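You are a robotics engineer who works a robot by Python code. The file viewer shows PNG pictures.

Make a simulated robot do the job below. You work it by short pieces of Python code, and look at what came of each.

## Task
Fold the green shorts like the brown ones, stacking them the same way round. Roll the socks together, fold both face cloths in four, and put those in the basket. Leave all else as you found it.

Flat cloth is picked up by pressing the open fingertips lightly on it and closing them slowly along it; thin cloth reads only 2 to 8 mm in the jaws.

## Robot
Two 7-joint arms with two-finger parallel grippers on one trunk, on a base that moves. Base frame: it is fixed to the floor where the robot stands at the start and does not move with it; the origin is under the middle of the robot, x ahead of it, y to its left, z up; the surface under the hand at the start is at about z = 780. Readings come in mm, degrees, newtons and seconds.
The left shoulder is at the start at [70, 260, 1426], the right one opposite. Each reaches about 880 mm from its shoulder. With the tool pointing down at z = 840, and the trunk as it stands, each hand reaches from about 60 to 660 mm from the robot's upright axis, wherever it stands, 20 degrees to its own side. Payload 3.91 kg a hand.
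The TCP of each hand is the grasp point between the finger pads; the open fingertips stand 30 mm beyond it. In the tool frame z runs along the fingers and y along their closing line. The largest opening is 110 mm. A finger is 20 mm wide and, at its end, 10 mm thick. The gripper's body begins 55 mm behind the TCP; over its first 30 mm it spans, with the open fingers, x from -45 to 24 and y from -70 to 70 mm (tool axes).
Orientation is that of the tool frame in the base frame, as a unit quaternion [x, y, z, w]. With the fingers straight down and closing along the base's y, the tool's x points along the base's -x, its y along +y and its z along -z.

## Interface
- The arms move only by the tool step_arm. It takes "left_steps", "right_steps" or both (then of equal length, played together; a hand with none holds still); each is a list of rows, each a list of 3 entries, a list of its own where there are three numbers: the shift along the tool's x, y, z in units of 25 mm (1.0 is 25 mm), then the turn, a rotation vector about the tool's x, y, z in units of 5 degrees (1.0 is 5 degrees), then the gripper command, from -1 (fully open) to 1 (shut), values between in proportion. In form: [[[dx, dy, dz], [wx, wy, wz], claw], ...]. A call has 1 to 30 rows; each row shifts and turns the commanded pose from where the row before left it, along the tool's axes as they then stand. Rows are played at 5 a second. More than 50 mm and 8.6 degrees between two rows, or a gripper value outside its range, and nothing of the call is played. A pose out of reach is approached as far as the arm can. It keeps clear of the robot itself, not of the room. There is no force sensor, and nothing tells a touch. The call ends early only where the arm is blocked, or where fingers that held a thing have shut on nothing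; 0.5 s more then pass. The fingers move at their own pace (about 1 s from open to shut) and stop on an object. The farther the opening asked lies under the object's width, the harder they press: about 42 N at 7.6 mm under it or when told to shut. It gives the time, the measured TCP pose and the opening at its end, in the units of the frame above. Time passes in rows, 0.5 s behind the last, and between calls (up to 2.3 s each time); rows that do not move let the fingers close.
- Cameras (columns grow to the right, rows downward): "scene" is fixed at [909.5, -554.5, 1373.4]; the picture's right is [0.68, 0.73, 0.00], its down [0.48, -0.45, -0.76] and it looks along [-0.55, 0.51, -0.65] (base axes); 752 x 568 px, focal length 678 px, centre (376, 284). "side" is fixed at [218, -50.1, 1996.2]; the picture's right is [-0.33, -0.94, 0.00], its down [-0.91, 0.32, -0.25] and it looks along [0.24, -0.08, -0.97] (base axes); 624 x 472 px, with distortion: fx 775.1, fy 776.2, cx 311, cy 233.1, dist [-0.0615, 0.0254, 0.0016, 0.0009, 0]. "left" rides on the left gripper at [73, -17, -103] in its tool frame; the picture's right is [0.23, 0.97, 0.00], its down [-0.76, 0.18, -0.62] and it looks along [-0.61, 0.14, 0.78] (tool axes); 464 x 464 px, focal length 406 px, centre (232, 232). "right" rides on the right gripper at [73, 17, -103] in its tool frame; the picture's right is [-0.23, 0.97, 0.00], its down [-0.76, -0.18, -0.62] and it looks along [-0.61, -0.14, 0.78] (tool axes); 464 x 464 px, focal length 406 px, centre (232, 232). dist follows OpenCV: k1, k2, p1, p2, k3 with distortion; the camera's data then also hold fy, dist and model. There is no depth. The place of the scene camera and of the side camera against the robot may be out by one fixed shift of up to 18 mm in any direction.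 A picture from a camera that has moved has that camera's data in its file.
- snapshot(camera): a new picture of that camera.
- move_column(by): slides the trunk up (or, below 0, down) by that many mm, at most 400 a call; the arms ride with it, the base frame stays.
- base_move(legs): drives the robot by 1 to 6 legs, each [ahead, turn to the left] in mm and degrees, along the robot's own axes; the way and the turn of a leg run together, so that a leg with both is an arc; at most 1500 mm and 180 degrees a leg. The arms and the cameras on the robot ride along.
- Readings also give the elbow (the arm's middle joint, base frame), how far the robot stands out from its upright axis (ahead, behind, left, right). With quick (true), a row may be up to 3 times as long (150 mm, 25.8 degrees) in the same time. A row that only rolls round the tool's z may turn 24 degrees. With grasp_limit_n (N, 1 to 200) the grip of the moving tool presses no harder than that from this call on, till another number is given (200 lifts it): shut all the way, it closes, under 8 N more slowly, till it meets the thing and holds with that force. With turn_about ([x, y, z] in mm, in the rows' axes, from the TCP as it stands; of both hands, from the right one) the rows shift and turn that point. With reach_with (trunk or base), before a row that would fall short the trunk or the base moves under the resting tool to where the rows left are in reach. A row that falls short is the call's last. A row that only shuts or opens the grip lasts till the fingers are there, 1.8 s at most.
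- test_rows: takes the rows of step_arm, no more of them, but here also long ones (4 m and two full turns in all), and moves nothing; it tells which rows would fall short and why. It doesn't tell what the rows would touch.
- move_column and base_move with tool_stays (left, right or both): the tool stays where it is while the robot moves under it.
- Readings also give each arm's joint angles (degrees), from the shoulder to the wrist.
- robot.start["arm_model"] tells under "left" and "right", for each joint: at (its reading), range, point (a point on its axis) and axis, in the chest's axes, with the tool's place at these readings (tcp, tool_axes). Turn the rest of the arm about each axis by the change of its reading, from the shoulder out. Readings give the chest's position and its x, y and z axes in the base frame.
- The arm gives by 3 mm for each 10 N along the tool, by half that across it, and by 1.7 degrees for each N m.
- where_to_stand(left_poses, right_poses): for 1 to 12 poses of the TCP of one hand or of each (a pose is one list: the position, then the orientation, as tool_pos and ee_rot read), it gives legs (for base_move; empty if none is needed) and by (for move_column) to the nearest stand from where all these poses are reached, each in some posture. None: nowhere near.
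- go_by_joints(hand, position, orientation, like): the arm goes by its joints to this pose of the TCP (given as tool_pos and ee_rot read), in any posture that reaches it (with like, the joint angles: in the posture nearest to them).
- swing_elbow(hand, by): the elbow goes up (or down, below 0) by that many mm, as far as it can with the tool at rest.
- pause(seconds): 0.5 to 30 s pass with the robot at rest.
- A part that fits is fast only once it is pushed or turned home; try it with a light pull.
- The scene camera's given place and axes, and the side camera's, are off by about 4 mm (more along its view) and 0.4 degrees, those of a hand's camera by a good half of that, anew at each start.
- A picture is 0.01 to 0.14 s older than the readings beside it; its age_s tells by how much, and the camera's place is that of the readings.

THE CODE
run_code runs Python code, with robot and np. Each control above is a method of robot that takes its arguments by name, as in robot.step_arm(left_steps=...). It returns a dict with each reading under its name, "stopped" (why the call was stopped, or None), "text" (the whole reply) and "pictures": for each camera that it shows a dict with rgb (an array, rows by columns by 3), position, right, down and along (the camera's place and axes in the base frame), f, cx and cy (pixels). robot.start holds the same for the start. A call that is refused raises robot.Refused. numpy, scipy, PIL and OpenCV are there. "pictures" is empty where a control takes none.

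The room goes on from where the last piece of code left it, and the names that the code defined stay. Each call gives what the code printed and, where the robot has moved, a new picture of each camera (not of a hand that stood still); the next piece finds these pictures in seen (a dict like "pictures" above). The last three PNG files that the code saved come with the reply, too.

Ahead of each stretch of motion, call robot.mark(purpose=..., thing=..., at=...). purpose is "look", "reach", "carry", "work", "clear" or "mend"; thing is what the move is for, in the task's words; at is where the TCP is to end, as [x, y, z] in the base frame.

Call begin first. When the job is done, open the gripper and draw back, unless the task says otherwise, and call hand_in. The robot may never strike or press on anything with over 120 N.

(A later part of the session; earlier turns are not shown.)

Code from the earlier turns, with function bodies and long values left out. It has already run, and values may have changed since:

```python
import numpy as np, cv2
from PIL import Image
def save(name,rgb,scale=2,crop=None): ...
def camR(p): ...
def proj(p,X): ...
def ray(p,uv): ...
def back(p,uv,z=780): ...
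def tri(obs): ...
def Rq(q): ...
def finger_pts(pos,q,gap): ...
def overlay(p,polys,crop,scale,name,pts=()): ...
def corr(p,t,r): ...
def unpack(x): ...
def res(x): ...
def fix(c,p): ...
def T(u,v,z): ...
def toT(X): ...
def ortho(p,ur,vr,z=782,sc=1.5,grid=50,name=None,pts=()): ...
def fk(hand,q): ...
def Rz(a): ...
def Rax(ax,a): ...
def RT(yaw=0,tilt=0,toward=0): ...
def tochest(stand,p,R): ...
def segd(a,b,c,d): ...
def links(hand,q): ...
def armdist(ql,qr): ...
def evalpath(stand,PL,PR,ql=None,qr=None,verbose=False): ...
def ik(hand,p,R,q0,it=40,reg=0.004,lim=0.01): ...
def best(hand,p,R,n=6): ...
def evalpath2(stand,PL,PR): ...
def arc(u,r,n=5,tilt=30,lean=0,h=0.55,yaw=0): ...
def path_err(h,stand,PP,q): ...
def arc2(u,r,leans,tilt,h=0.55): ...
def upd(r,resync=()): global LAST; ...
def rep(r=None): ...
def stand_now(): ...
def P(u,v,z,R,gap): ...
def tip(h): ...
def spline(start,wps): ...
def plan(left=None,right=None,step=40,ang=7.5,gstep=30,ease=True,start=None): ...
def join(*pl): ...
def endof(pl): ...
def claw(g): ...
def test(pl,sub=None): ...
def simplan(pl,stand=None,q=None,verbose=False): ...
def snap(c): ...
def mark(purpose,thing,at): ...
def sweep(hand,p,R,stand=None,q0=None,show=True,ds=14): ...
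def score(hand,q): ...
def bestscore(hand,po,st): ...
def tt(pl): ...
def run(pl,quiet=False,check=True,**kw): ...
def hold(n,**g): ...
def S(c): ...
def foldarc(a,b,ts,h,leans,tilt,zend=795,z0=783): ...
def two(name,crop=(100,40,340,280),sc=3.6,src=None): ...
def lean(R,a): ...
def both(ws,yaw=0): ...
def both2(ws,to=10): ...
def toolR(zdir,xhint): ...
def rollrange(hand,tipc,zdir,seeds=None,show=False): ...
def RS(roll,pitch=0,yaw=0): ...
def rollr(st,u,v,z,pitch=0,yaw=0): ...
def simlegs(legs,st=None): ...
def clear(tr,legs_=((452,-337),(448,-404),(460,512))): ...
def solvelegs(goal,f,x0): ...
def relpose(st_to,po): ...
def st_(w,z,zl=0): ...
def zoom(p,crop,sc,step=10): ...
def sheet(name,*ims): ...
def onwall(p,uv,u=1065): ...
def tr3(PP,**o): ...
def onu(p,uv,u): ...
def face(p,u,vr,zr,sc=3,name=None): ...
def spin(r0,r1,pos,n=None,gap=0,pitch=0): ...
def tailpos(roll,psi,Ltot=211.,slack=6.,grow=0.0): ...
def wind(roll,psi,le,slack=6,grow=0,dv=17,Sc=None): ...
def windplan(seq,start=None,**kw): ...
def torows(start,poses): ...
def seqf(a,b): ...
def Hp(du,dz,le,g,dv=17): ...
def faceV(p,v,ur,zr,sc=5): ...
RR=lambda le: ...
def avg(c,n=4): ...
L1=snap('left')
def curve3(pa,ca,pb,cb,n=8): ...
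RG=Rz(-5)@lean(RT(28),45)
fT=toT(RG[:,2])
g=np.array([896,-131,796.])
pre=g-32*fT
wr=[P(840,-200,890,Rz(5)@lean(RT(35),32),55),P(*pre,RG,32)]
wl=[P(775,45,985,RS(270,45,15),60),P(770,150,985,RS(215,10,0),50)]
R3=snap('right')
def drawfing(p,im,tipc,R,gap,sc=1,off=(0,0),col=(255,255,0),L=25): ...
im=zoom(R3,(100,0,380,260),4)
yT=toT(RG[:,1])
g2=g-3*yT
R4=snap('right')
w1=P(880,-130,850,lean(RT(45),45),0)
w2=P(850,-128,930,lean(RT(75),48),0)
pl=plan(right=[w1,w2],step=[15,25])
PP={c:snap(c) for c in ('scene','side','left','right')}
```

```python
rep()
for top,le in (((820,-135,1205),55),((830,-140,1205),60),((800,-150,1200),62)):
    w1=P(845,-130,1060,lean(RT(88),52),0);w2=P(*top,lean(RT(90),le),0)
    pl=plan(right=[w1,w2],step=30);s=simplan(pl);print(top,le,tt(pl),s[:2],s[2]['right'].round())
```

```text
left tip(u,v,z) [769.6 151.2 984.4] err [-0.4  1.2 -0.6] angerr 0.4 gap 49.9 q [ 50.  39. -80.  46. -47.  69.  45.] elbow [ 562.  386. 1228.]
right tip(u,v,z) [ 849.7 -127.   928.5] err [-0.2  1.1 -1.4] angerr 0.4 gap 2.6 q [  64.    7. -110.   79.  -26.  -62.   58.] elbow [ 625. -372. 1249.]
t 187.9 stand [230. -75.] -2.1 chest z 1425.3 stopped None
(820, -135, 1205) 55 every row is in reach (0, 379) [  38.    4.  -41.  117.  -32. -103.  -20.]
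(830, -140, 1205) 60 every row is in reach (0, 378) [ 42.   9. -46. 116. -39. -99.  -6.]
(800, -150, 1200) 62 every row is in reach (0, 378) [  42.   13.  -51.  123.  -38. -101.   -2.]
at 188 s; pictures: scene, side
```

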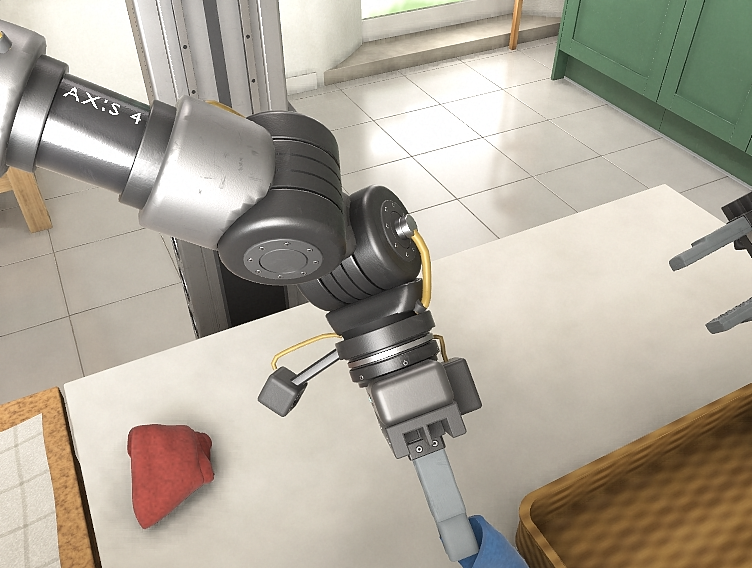

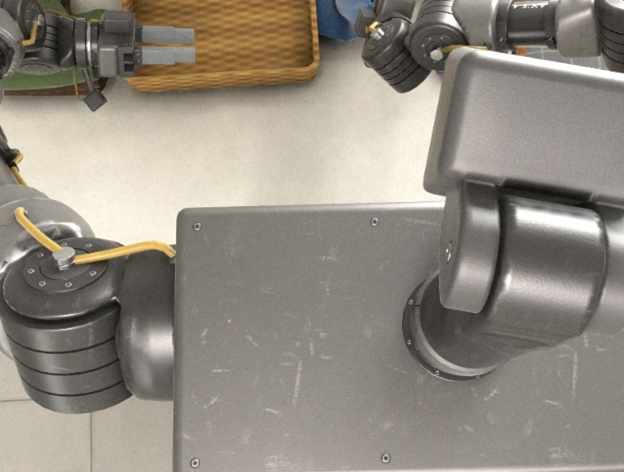

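```python
print('stool leg',toT(back(S('scene'),np.array([42.,228]),0)).round())
w1=P(850,-130,1060,lean(RT(88),52),0);w2=P(835,-135,1200,lean(RT(90),60),0)
pl=plan(right=[w1,w2],step=30)
mark('carry','blue face cloth',w2[0]);run(pl)
PP={c:snap(c) for c in ('scene','side','left','right')}
```

```text
stool leg [-1153.  -440.     0.]
left tip(u,v,z) [769.6 150.7 984.6] err [-0.4  0.7 -0.4] angerr 0.4 gap 49.9 q [ 50.  39. -80.  46. -47.  69.  45.] elbow [ 562.  386. 1228.]
right tip(u,v,z) [ 835.7 -134.7 1199. ] err [ 0.9  0.4 -0.7] angerr 0.7 gap 2.6 q [  39.   -1.  -33.  112.  -68. -101.    8.] elbow [ 548. -327. 1146.]
t 190.4 stand [230. -75.] -2.1 chest z 1425.1 stopped None
at 191 s; pictures: scene, right, side
```

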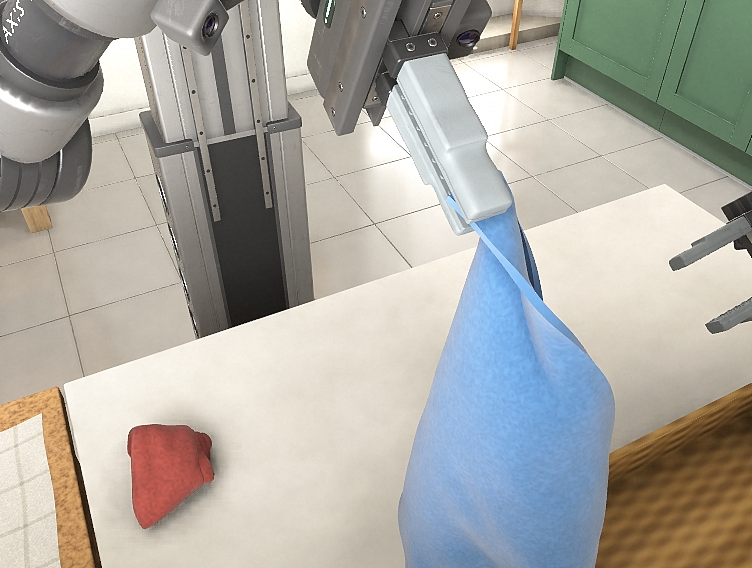

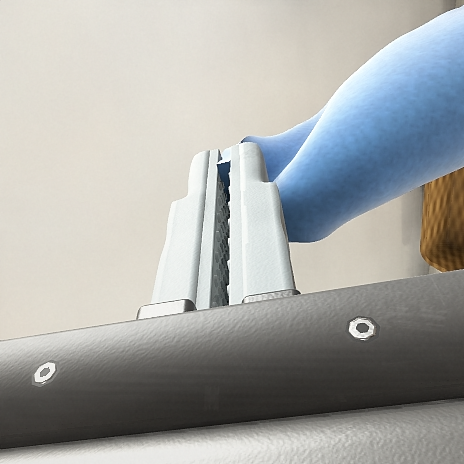

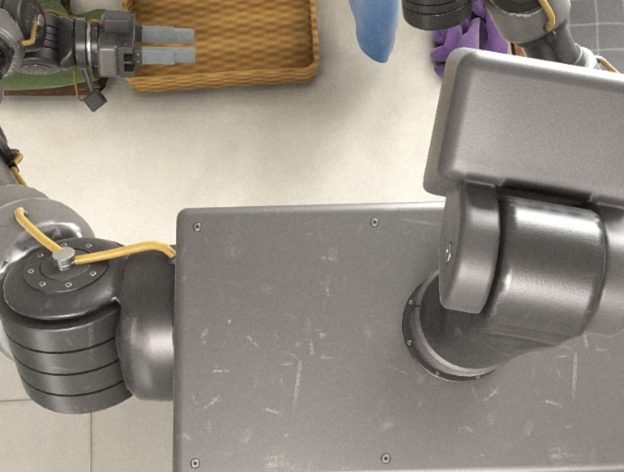

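```python
mark('carry','blue face cloth',T(645,-128,1215))
r=robot.base_move(legs=[[-190,0]]);upd(r,['left','right']);rep()
PP={c:snap(c) for c in ('scene','side','left','right')}
Image.fromarray(cv2.resize(PP['scene']['rgb'],None,fx=1.6,fy=1.6,interpolation=cv2.INTER_CUBIC)).save('a.png')
```

```text
left tip(u,v,z) [581.  158.5 984.9] err [0. 0. 0.] angerr 0.0 gap 49.9 q [ 50.  39. -80.  47. -47.  69.  45.] elbow [ 374.  395. 1228.]
right tip(u,v,z) [ 647.5 -127.3 1198.6] err [0. 0. 0.] angerr 0.0 gap 2.6 q [  39.    0.  -34.  112.  -69. -100.   10.] elbow [ 362. -325. 1149.]
t 193.3 stand [ 38. -69.] -2.2 chest z 1425.2 stopped None
at 194 s; pictures: scene, right, left, side, a.png
```

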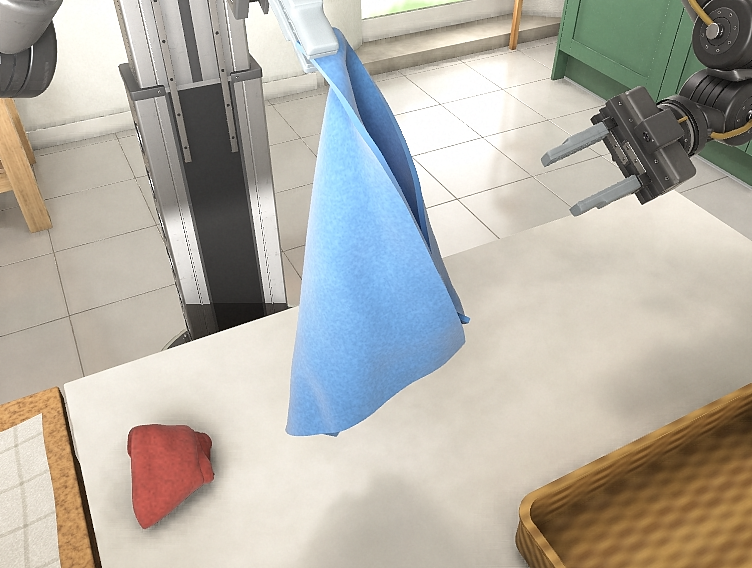

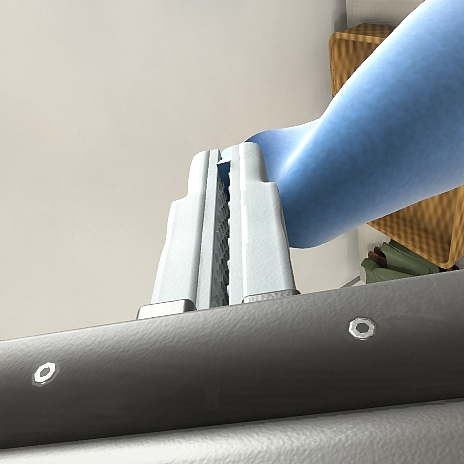

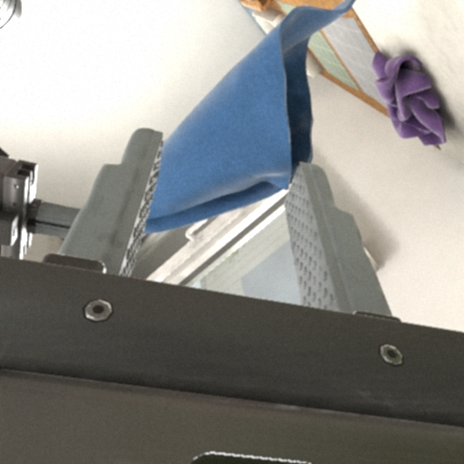

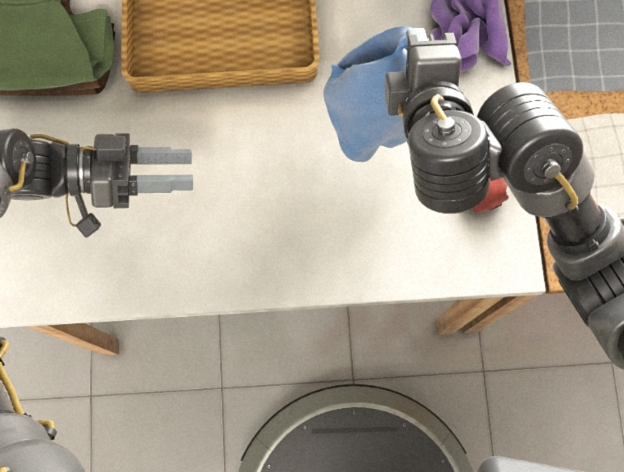

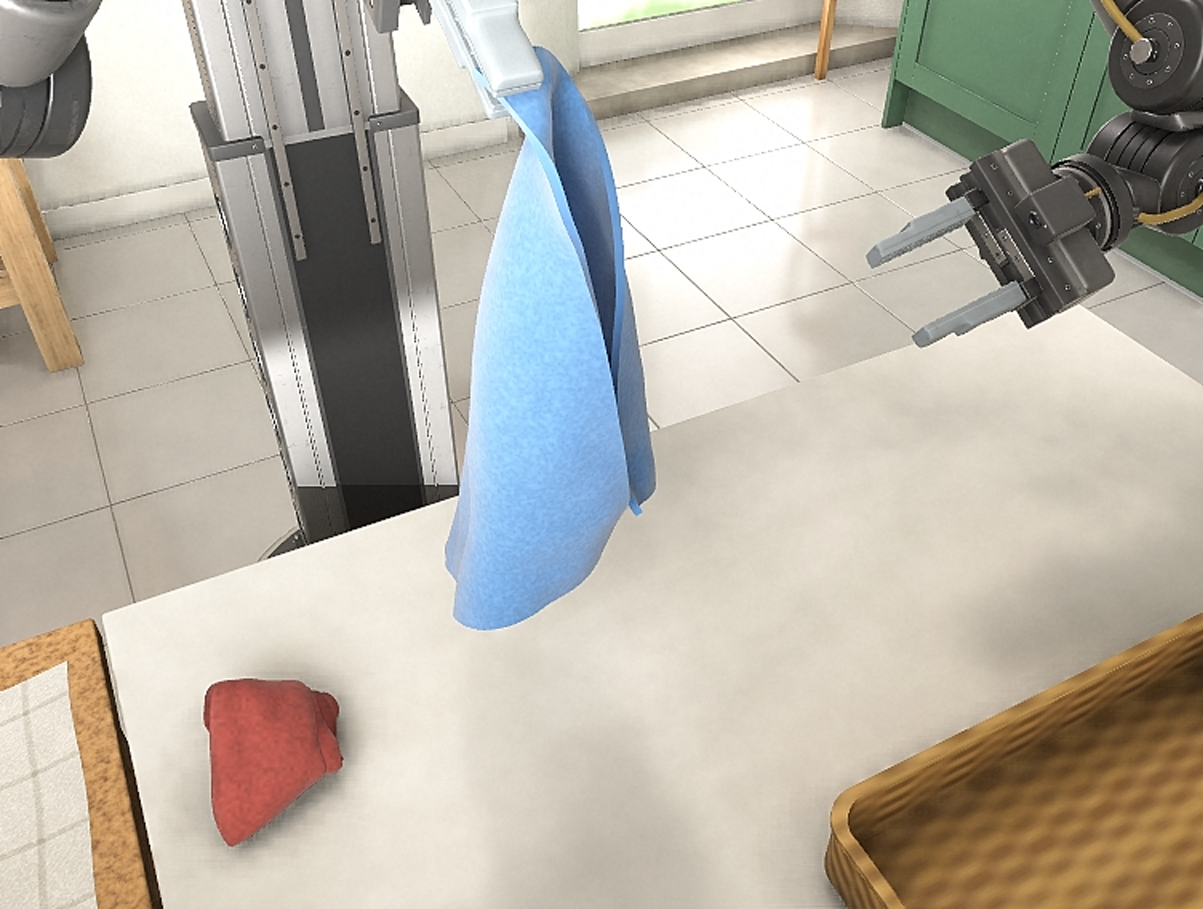

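```python
r=robot.pause(seconds=2.5);upd(r)
PP={c:snap(c) for c in ('scene','side','left','right')}
Image.fromarray(zoom(PP['scene'],(240,0,520,460),2.2,20)).save('a.png')
Image.fromarray(zoom(PP['left'],(120,0,380,260),4)).save('b.png')
Image.fromarray(zoom(PP['side'],(290,0,470,200),4)).save('c.png')
```

```text
at 200 s; pictures: scene, side, a.png, b.png, c.png
```

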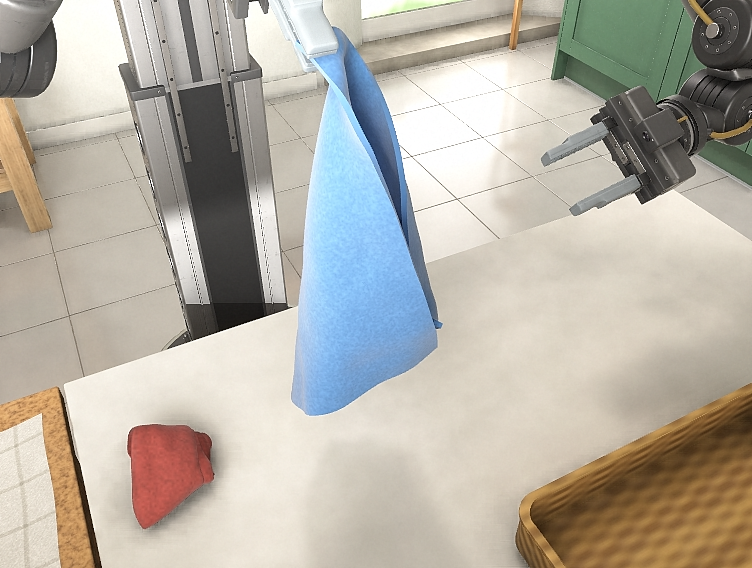

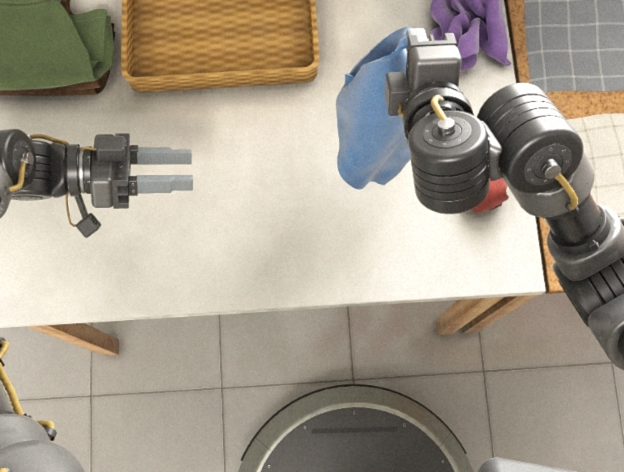

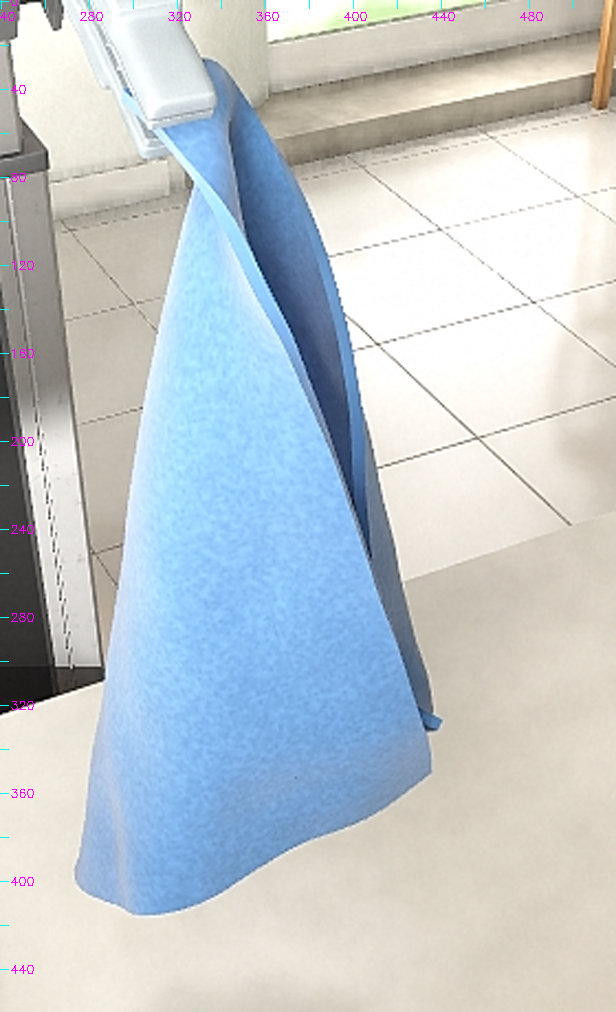

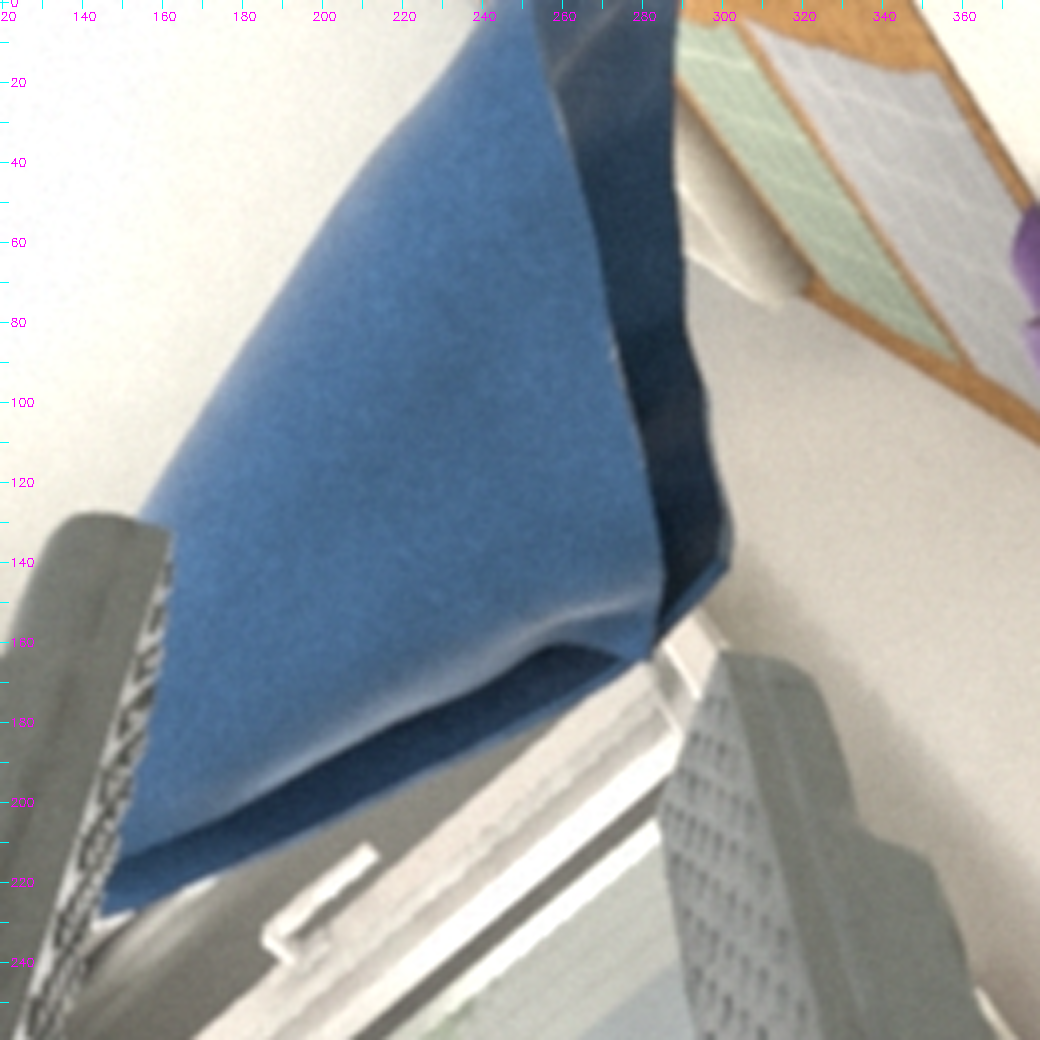

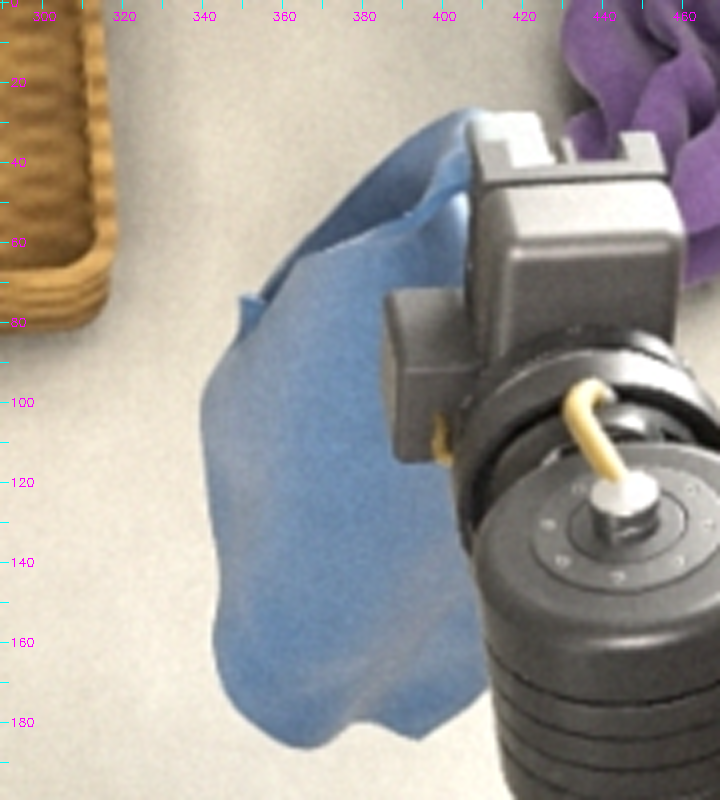

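```python
print('D',tr3(PP,scene=(440,328),left=(281,164),side=(350,74)))
print('E',tr3(PP,scene=(436,349),left=(301,140)))
print('bottom?',tr3(PP,scene=(274,398),side=(393,184)))
ims=[]
for i in range(6):
    r=robot.snapshot(camera='scene');p=fix('scene',r['pictures']['scene']);ims.append(zoom(p,(380,270,480,380),2.5,20))
    print(r.get('t'),end=' ')
sheet('a.png',*ims)
```

```text
D (array([707., -67., 990.]), [4.6, 2.7, 0.9])
E (array([701., -64., 960.]), [4.2, 3.5])
bottom? (array([ 588., -154.,  826.]), [19.4, 12.4])
None None None None None None
at 202 s; pictures: a.png
```

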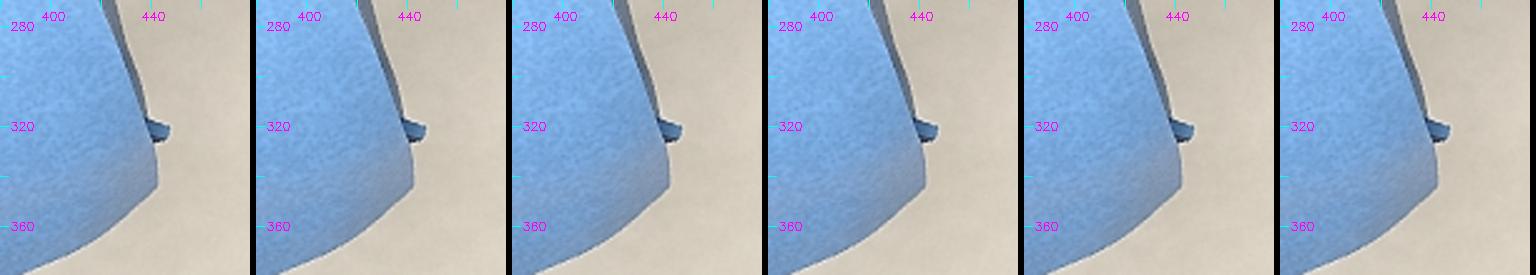

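```python
for top,yw,le in (((640,-120,1150),35,35),((660,-120,1150),45,40),((640,-120,1170),55,55),((660,-120,1140),30,25)):
    po=P(*top,Rz(yw)@lean(RT(90),le),0);pl=plan(right=[po],step=20,ang=5)
    print(top,yw,le,tt(pl));sweep('right',po[0],po[1],ds=35)
```

```text
(640, -120, 1150) 35 35 every row is in reach
Traceback (most recent call last):
  File "code112", line 3, in <module>
    print(top,yw,le,tt(pl));sweep('right',po[0],po[1],ds=35)
                            ~~~~~^^^^^^^^^^^^^^^^^^^^^^^^^^^
  File "code18", line 6, in sweep
    q,e,a,_=best(hand,pc,Rc,10) if q0 is None else ik(hand,pc,Rc,q0)
            ~~~~^^^^^^^^^^^^^^^
  File "code9", line 8, in best
    for q0 in [QN[hand],s[hand+'_joint angles'],[80,35,-100,80,-60,-5,0]]+[rg[:,0]+(rg[:,1]-rg[:,0])*(0.15+0.7*rs.rand(7)) for _ in range(n-3)]:
                        ~^^^^^^^^^^^^^^^^^^^^^^
TypeError: tuple indices must be integers or slices, not str
at 202 s; pictures: scene, side
```

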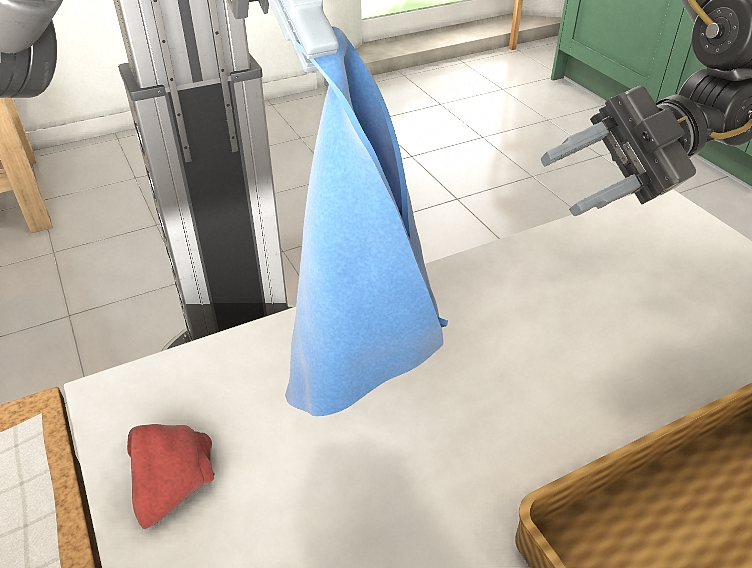

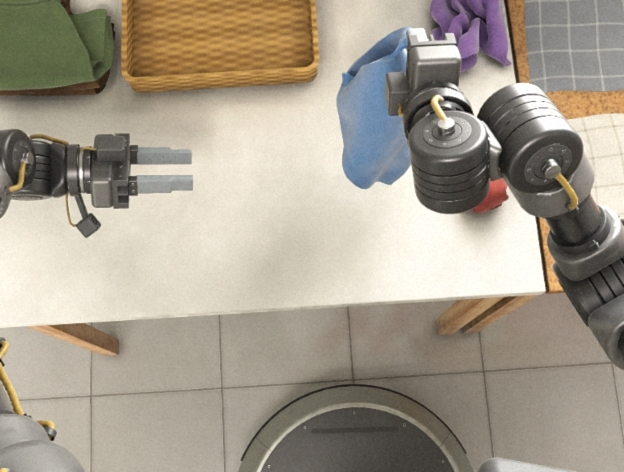

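```python
s=robot.start
for top,yw,le in (((640,-120,1150),35,35),((660,-120,1150),45,40),((660,-120,1140),30,25)):
    po=P(*top,Rz(yw)@lean(RT(90),le),0);pl=plan(right=[po],step=20,ang=5)
    print(top,yw,le,tt(pl));sweep('right',po[0],po[1],ds=35)
```

```text
(640, -120, 1150) 35 35 every row is in reach
   [ 118    3 -145  106  -15  -15   59] elbow [ 416 -265  157] margin 1
   [ 110   12 -129  105  -31  -17   51] elbow [ 428 -316  111] margin 17
   [  97   19 -107  104  -50  -22   43] elbow [ 435 -357   36] margin 34
   [ 82  21 -83 102 -67 -29  35] elbow [ 432 -366  -46] margin 16
   [ 70  18 -63 100 -82 -37  29] elbow [ 421 -349 -112] margin 1
(660, -120, 1150) 45 40 every row is in reach
   [ 114   10 -144  102   -8  -13   40] elbow [ 424 -309  128] margin 3
   [ 103   20 -122  102  -27  -15   30] elbow [ 429 -366   65] margin 25
   [ 89  25 -98 100 -45 -19  21] elbow [ 426 -392  -10] margin 39
   [ 74  24 -74  98 -61 -26  12] elbow [ 416 -389  -87] margin 22
   [ 62  19 -50  96 -78 -35   4] elbow [ 401 -358 -157] margin 6
(660, -120, 1140) 30 25 every row is in reach
   [  41   -8  -34   93   46 -112 -128] elbow [ 336 -193 -262] margin 2
   [  37  -13  -21   95   18 -110 -113] elbow [ 313 -165 -275] margin 5
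   [  35  -19   -8   95  -10 -109  -98] elbow [ 300 -134 -274] margin 4
   [  35  -21   -3   95  -21 -110  -92] elbow [ 298 -121 -270] margin 1
at 202 s; pictures: scene, side
```

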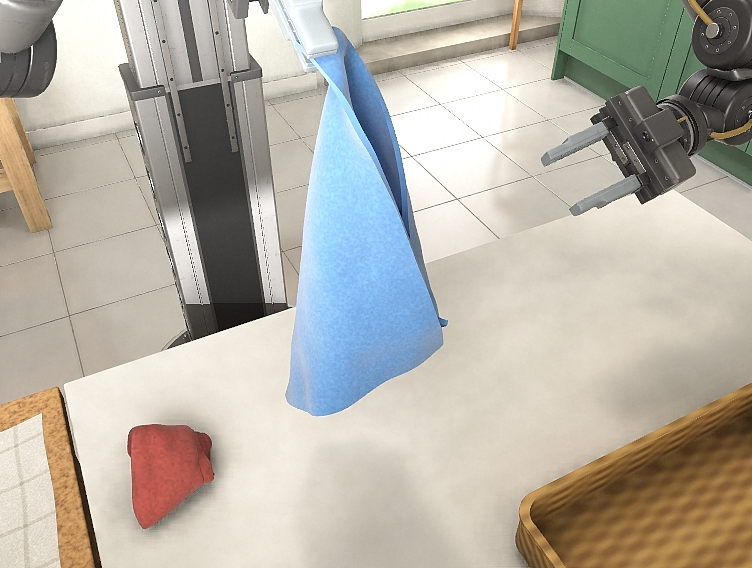

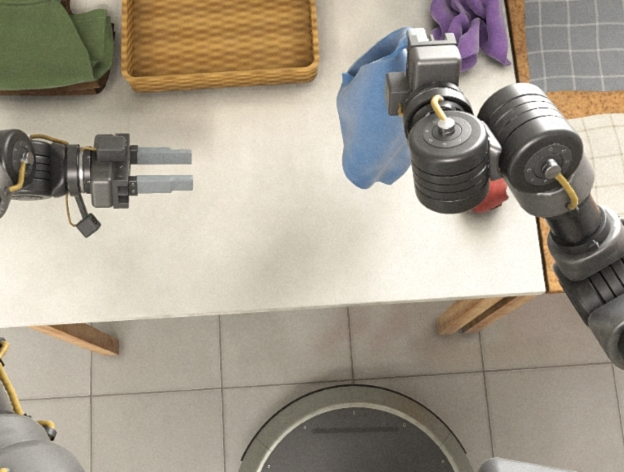

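```python
po=P(640,-125,1148,Rz(36)@lean(RT(90),35),0)
wl=P(650,70,955,RS(185,18,0),50)
pl=plan(right=[po],left=[wl],step=12,ang=3.5);print(len(pl['left']),tt(pl))
mark('reach','blue face cloth',wl[0]);run(pl)
```

```text
14 every row is in reach
left tip(u,v,z) [650.3  70.3 955.3] err [0.4 0.3 0.2] angerr 0.4 gap 49.9 q [ 56.  24. -92.  32. -30.  67.  32.] elbow [ 426.  301. 1226.]
right tip(u,v,z) [ 639.8 -124.6 1147.7] err [-0.2  0.3 -0.4] angerr 0.4 gap 2.6 q [  31.  -13.  -20.  106.   31. -106. -132.] elbow [ 317. -245. 1125.]
t 206.8 stand [ 39. -69.] -2.2 chest z 1425.3 stopped None
at 207 s; pictures: scene, right, left, side
```

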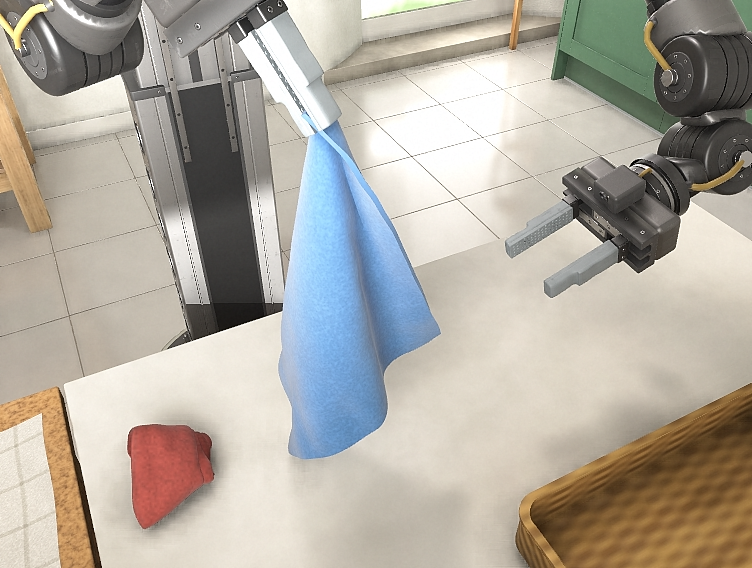

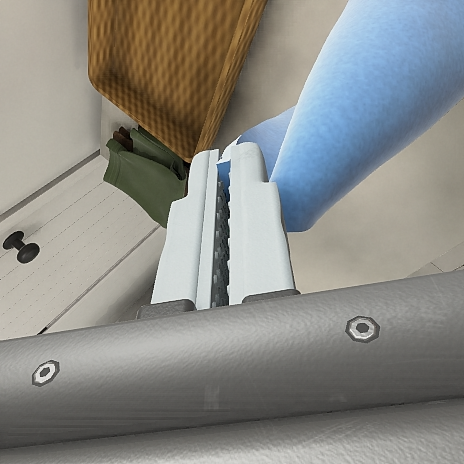

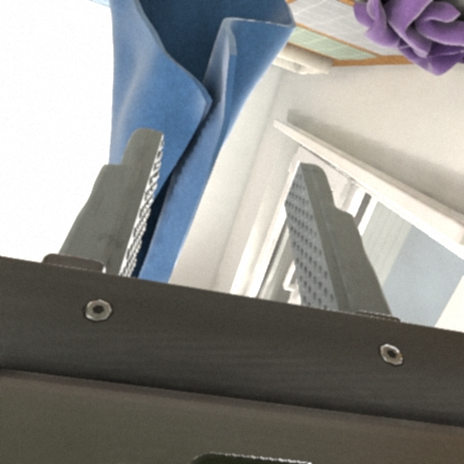

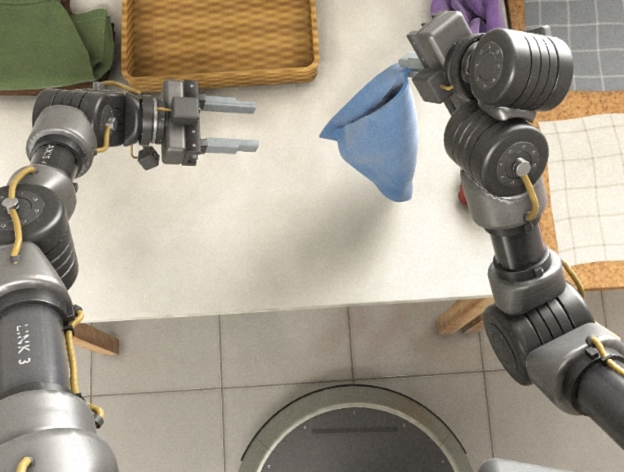

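```python
PP={c:snap(c) for c in ('scene','side','left','right')}
Image.fromarray(zoom(PP['scene'],(240,40,560,480),2.2,20)).save('a.png')
Image.fromarray(zoom(PP['left'],(100,0,380,300),3.4)).save('b.png')
Image.fromarray(zoom(PP['side'],(240,0,460,220),4)).save('c.png')
```

```text
at 209 s; pictures: a.png, b.png, c.png
```

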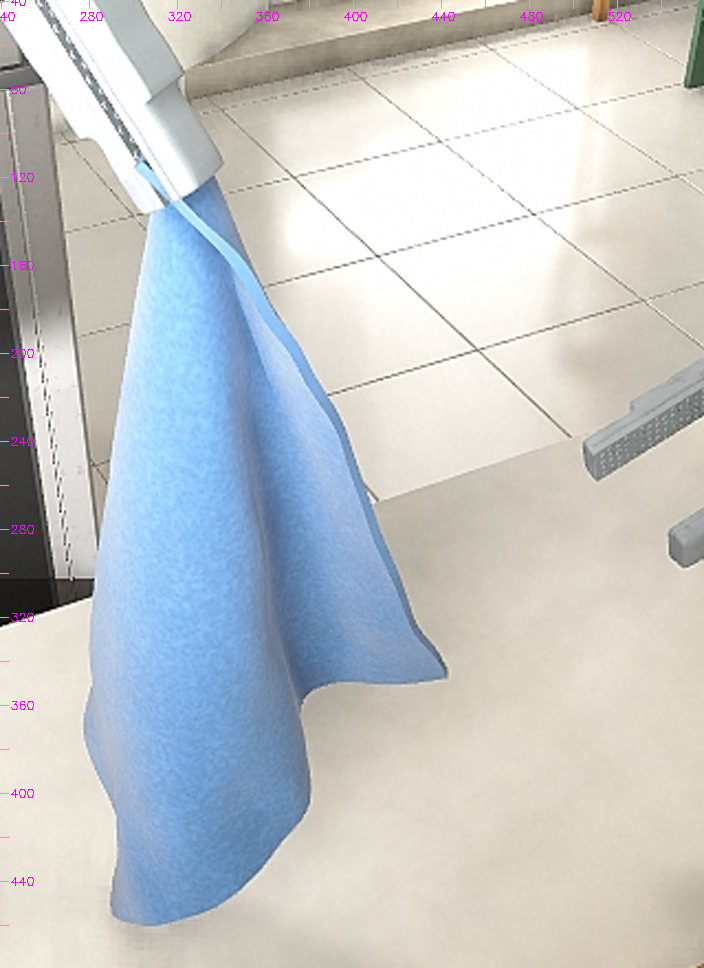

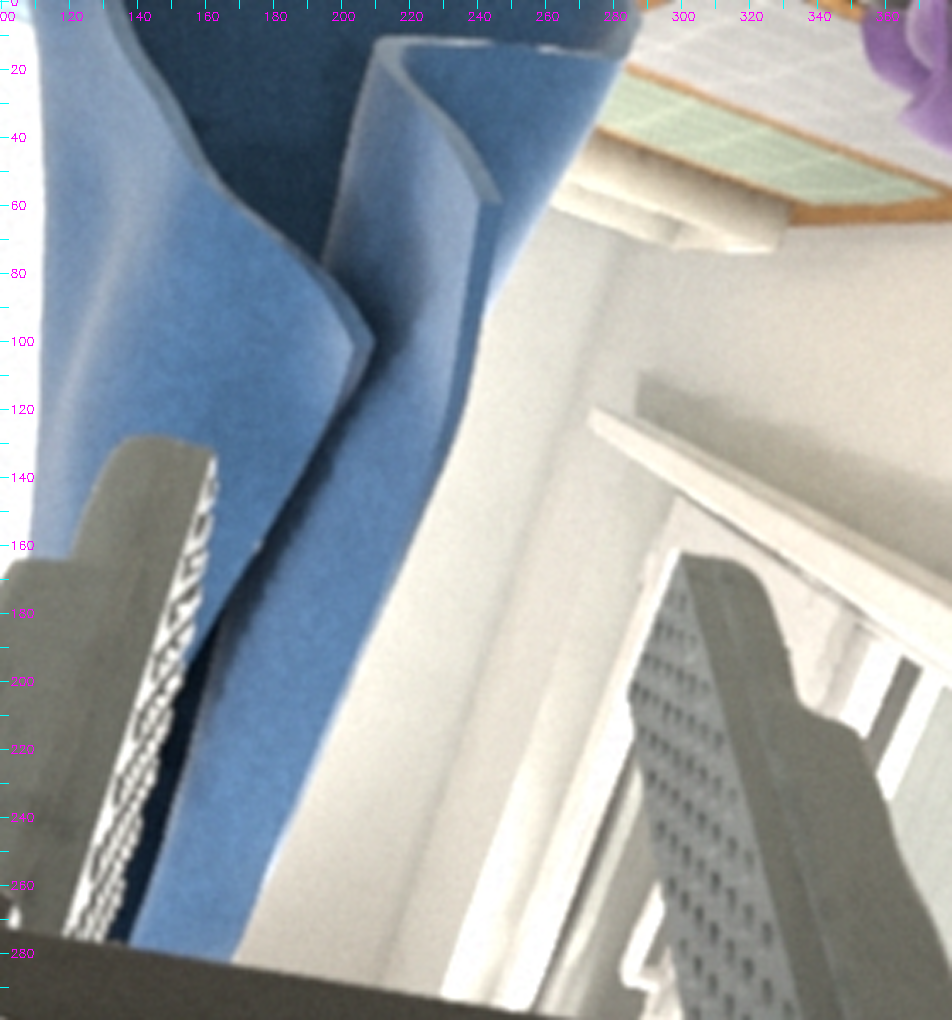

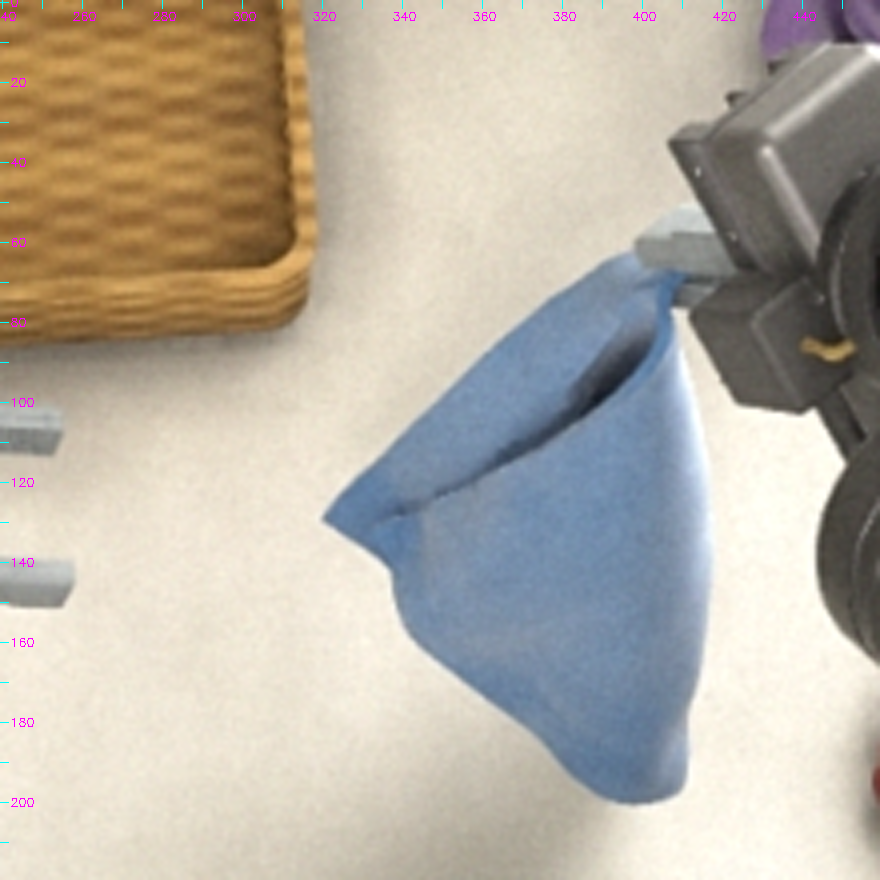

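```python
print('E',tr3(PP,scene=(442,347),left=(243,60),side=(320,129)))
print('D',tr3(PP,left=(207,100),side=(333,130)))
np.set_printoptions(suppress=True)
print('hem1');print(curve3(PP['left'],[(207,100),(197,120),(185,143),(172,165),(158,190)],PP['side'],[(333,130),(345,126),(360,118),(380,106),(397,94),(405,82)],6))
print('hem3');print(curve3(PP['left'],[(207,100),(195,80),(178,65),(160,50),(147,25),(135,0)],PP['side'],[(333,130),(337,140),(339,152),(345,162),(360,173),(372,183),(385,196)],6))
print('hem2');print(curve3(PP['left'],[(243,60),(240,90),(235,120),(222,155),(205,195),(185,240)],PP['scene'],[(442,347),(428,328),(417,300),(405,272),(394,240),(386,220),(370,195)],6))
print('hem4');print(curve3(PP['left'],[(243,60),(235,42),(222,26),(212,14),(240,13),(280,17)],PP['scene'],[(442,347),(425,351),(405,351),(390,350),(378,355),(376,362),(380,390)],8))
```

```text
E (array([658., -26., 910.]), [6.3, 10.8, 1.7])
D (array([642., -41., 942.]), [2.0, 0.7])
hem1
[[ 642.1  -40.8  941.5    2.7]
 [ 638.6  -40.1  953.1    0.1]
 [ 636.1  -50.1  966.7    0.1]
 [ 632.8  -56.6  980.9    0.2]
 [ 629.3  -61.2  995.7    0.1]
 [ 625.6  -65.5 1011.3    0.1]]
hem3
[[641.4 -41.2 941.3   0.9]
 [630.5 -46.  932.    0.8]
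 [617.3 -47.6 926.4   0.9]
 [604.4 -54.1 919.9   0.4]
 [593.2 -69.6 909.1   0.2]
 [581.5 -87.4 897.2   0.2]]
hem2
[[ 654.   -31.4  914.     1. ]
 [ 659.   -42.5  934.6    1.2]
 [ 661.5  -51.   958.2    0.1]
 [ 660.6  -59.8  984.8    0.9]
 [ 658.4  -69.8 1015.1    1. ]
 [ 655.3  -79.  1048.8    0.9]]
hem4
[[661.  -95.5 910.    0.1]
 [650.  -58.7 904.6   0.1]
 [642.6 -86.9 896.2   0.1]
 [632.6 -66.6 893.2   0.4]
 [640.9 -85.3 886.6   0.1]
 [647.9 -31.9 891.    0.2]
 [663.7 -92.8 879.9   3.6]
 [670.9 -92.8 880.4  18.4]]
at 209 s; pictures: none, as the robot has not moved
```

```python
r=robot.pause(seconds=1.5);upd(r)
PP={c:snap(c) for c in ('scene','side','left','right')}
sheet('a.png',zoom(PP['scene'],(360,260,480,380),5,10),zoom(PP['side'],(300,90,400,210),5,10))
Image.fromarray(zoom(PP['left'],(130,0,310,200),5)).save('b.png')
```

```text
at 212 s; pictures: scene, side, a.png, b.png
```

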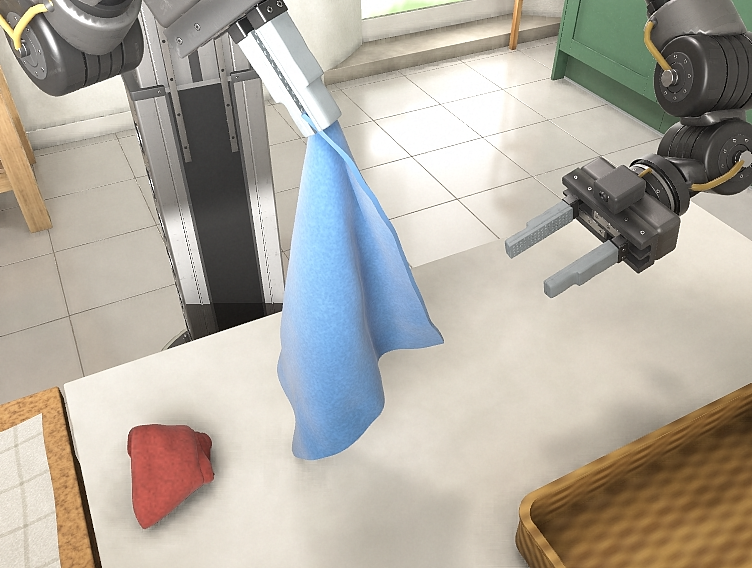

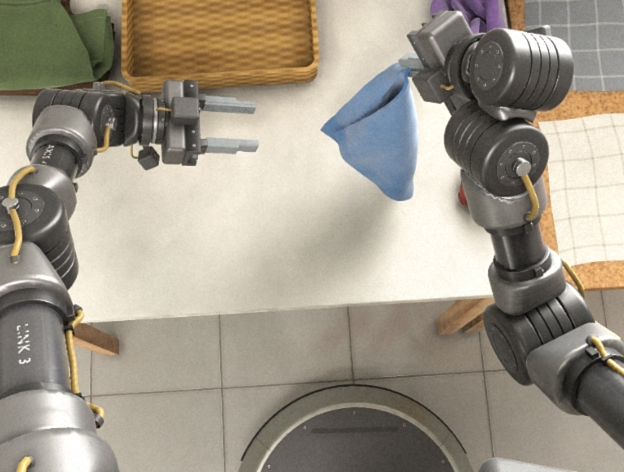

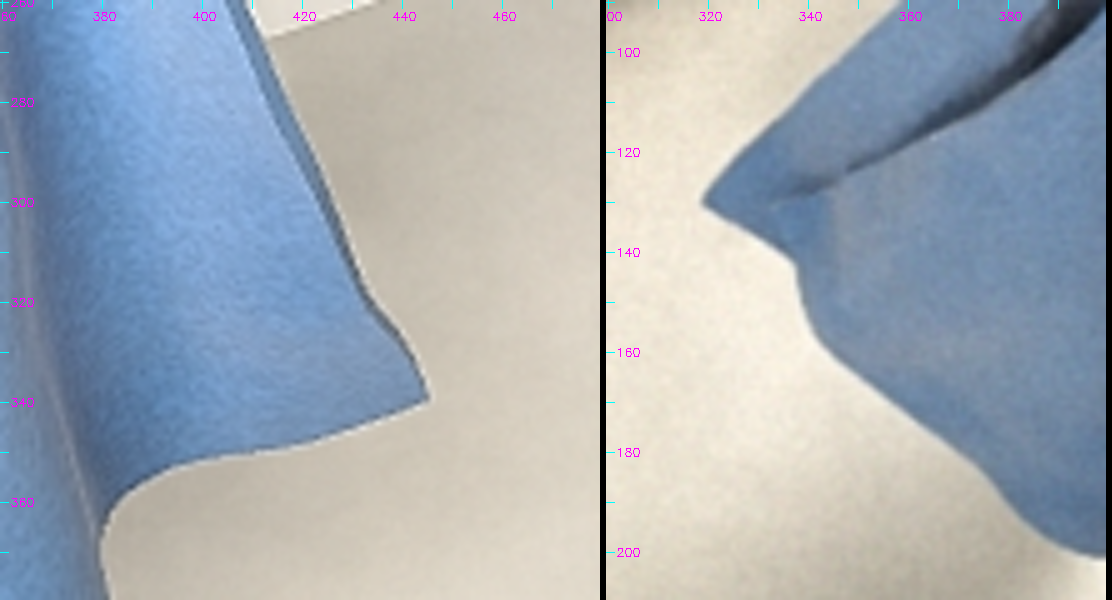

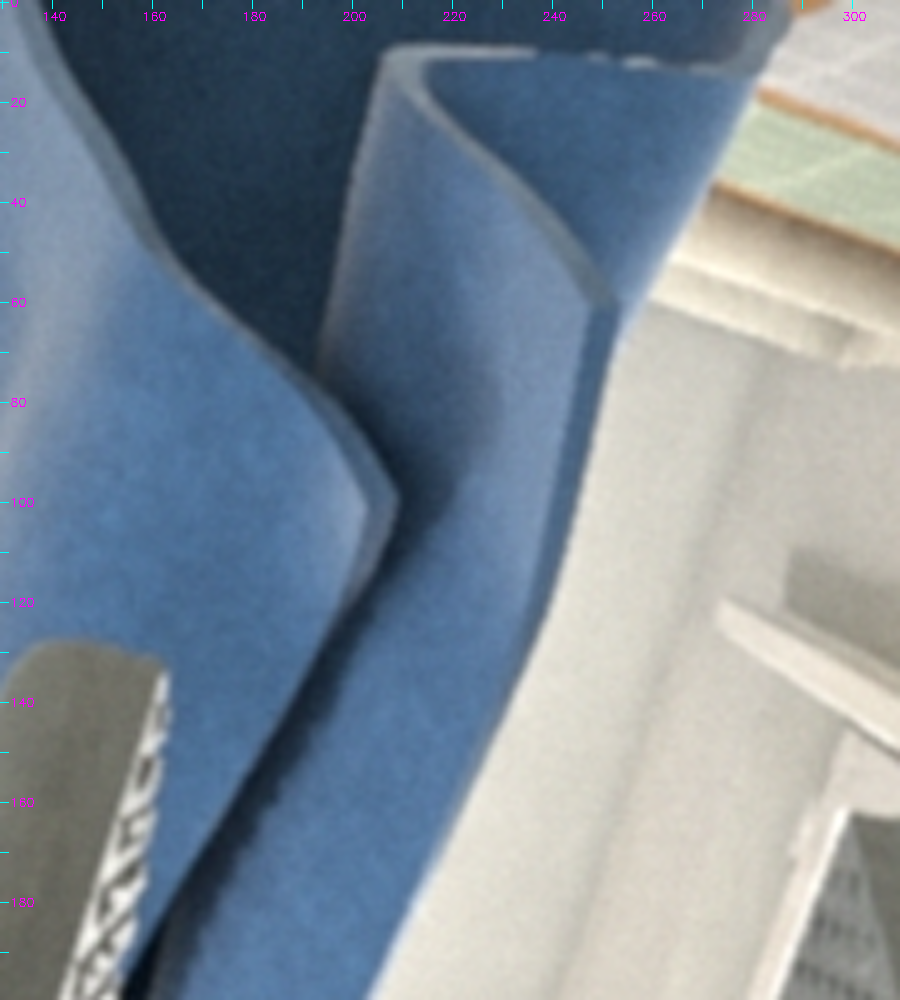

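```python
for pos,le in (((700,-110,1050),60),((540,-110,915),55),((660,-110,797),45)):
    for yw in (170,200,230):
        po=P(*pos,RT(yw,le,-90),0);o=sweep('right',po[0],po[1],ds=25,show=False)
        print(pos,yw,[tuple(x.round().astype(int)[[2,4,5,6]].tolist()) for x in o])
```

```text
(700, -110, 1050) 170 [(-145, 39, 47, 23), (-140, 31, 48, 15), (-129, 14, 49, 1), (-118, -3, 50, -12), (-106, -20, 49, -26), (-95, -36, 47, -40), (-86, -51, 46, -54), (-84, -60, 48, -64), (-91, -61, 58, -67)]
(700, -110, 1050) 200 [(-143, 35, 47, -11), (-132, 18, 49, -25), (-121, 1, 50, -39), (-109, -16, 49, -52), (-98, -32, 48, -66), (-88, -47, 46, -80), (-83, -58, 47, -92), (-89, -61, 55, -97), (-95, -60, 62, -96)]
(700, -110, 1050) 230 [(-145, 39, 47, -37), (-141, 32, 48, -44), (-130, 15, 49, -58), (-119, -2, 50, -71), (-107, -19, 49, -85), (-96, -35, 47, -99), (-87, -50, 46, -113), (-84, -59, 48, -124), (-91, -61, 57, -127), (-95, -60, 62, -126)]
(540, -110, 915) 170 [(-145, 23, 20, -8), (-137, 14, 22, -14), (-122, -1, 22, -24), (-106, -16, 21, -35), (-90, -30, 19, -44), (-74, -44, 14, -54), (-57, -56, 7, -63), (-41, -67, -2, -72), (-24, -77, -13, -80), (-13, -82, -22, -85)]
(540, -110, 915) 200 [(-144, 22, 21, -39), (-129, 6, 22, -49), (-114, -9, 22, -60), (-98, -23, 20, -69), (-82, -37, 17, -79), (-65, -50, 11, -89), (-49, -62, 3, -98), (-32, -72, -7, -106), (-16, -81, -20, -113)]
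(540, -110, 915) 230 [(-145, 23, 20, -68), (-138, 15, 22, -73), (-123, 0, 22, -84), (-107, -15, 22, -94), (-91, -29, 19, -104), (-74, -43, 14, -113), (-58, -55, 8, -123), (-42, -67, -1, -131), (-25, -76, -12, -139), (-13, -82, -22, -145)]
no posture 33.74778397179178 3.3427820509000576
(660, -110, 797) 170 []
no posture 33.7348185698381 3.33942471720388
(660, -110, 797) 200 []
no posture 33.71986513835805 3.336231505512879
(660, -110, 797) 230 []
at 212 s; pictures: none, as the robot has not moved
```

```python
print('E',tr3(PP,scene=(445,340),left=(250,59),side=(319,130)))
RE=RS(180,18,-3);print(toT(RE[:,2]).round(2))
gE=np.array([653,-46,914.])
w1=P(*(gE-45*toT(RE[:,2])),RE,46);w2=P(*gE,RE,46)
pl=plan(left=[w1,w2],step=[22,14]);print(tt(pl))
mark('reach','blue face cloth',w2[0]);run(pl)
PP={c:snap(c) for c in ('scene','side','left')}
sheet('a.png',zoom(PP['scene'],(380,270,500,390),5,10),zoom(PP['side'],(280,90,380,210),5,10))
Image.fromarray(zoom(PP['left'],(110,40,380,300),4)).save('b.png')
```

```text
E (array([657., -22., 911.]), [1.8, 3.0, 0.6])
[-0.05 -0.95 -0.31]
left hand would fall short: row 5, 7 (row 5: the arm is stretched; short by 8.0 mm and 0.0 degrees; the last pose is in reach with the trunk moved by -100.0 mm; with reach_with the robot looks for a place from which the rows are in reach)
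Traceback (most recent call last):
  File "code119", line 6, in <module>
    mark('reach','blue face cloth',w2[0]);run(pl)
                                          ~~~^^^^
  File "code22", line 6, in run
    if 'every row is in reach' not in t or 'fall short' in t: raise RuntimeError('not run: '+t)
                                                              ^^^^^^^^^^^^^^^^^^^^^^^^^^^^^^^^^
RuntimeError: not run: left hand would fall short: row 5, 7 (row 5: the arm is stretched; short by 8.0 mm and 0.0 degrees; the last pose is in reach with the trunk moved by -100.0 mm; with reach_with the robot looks for a place from which the rows are in reach)
at 212 s; pictures: scene, side
```

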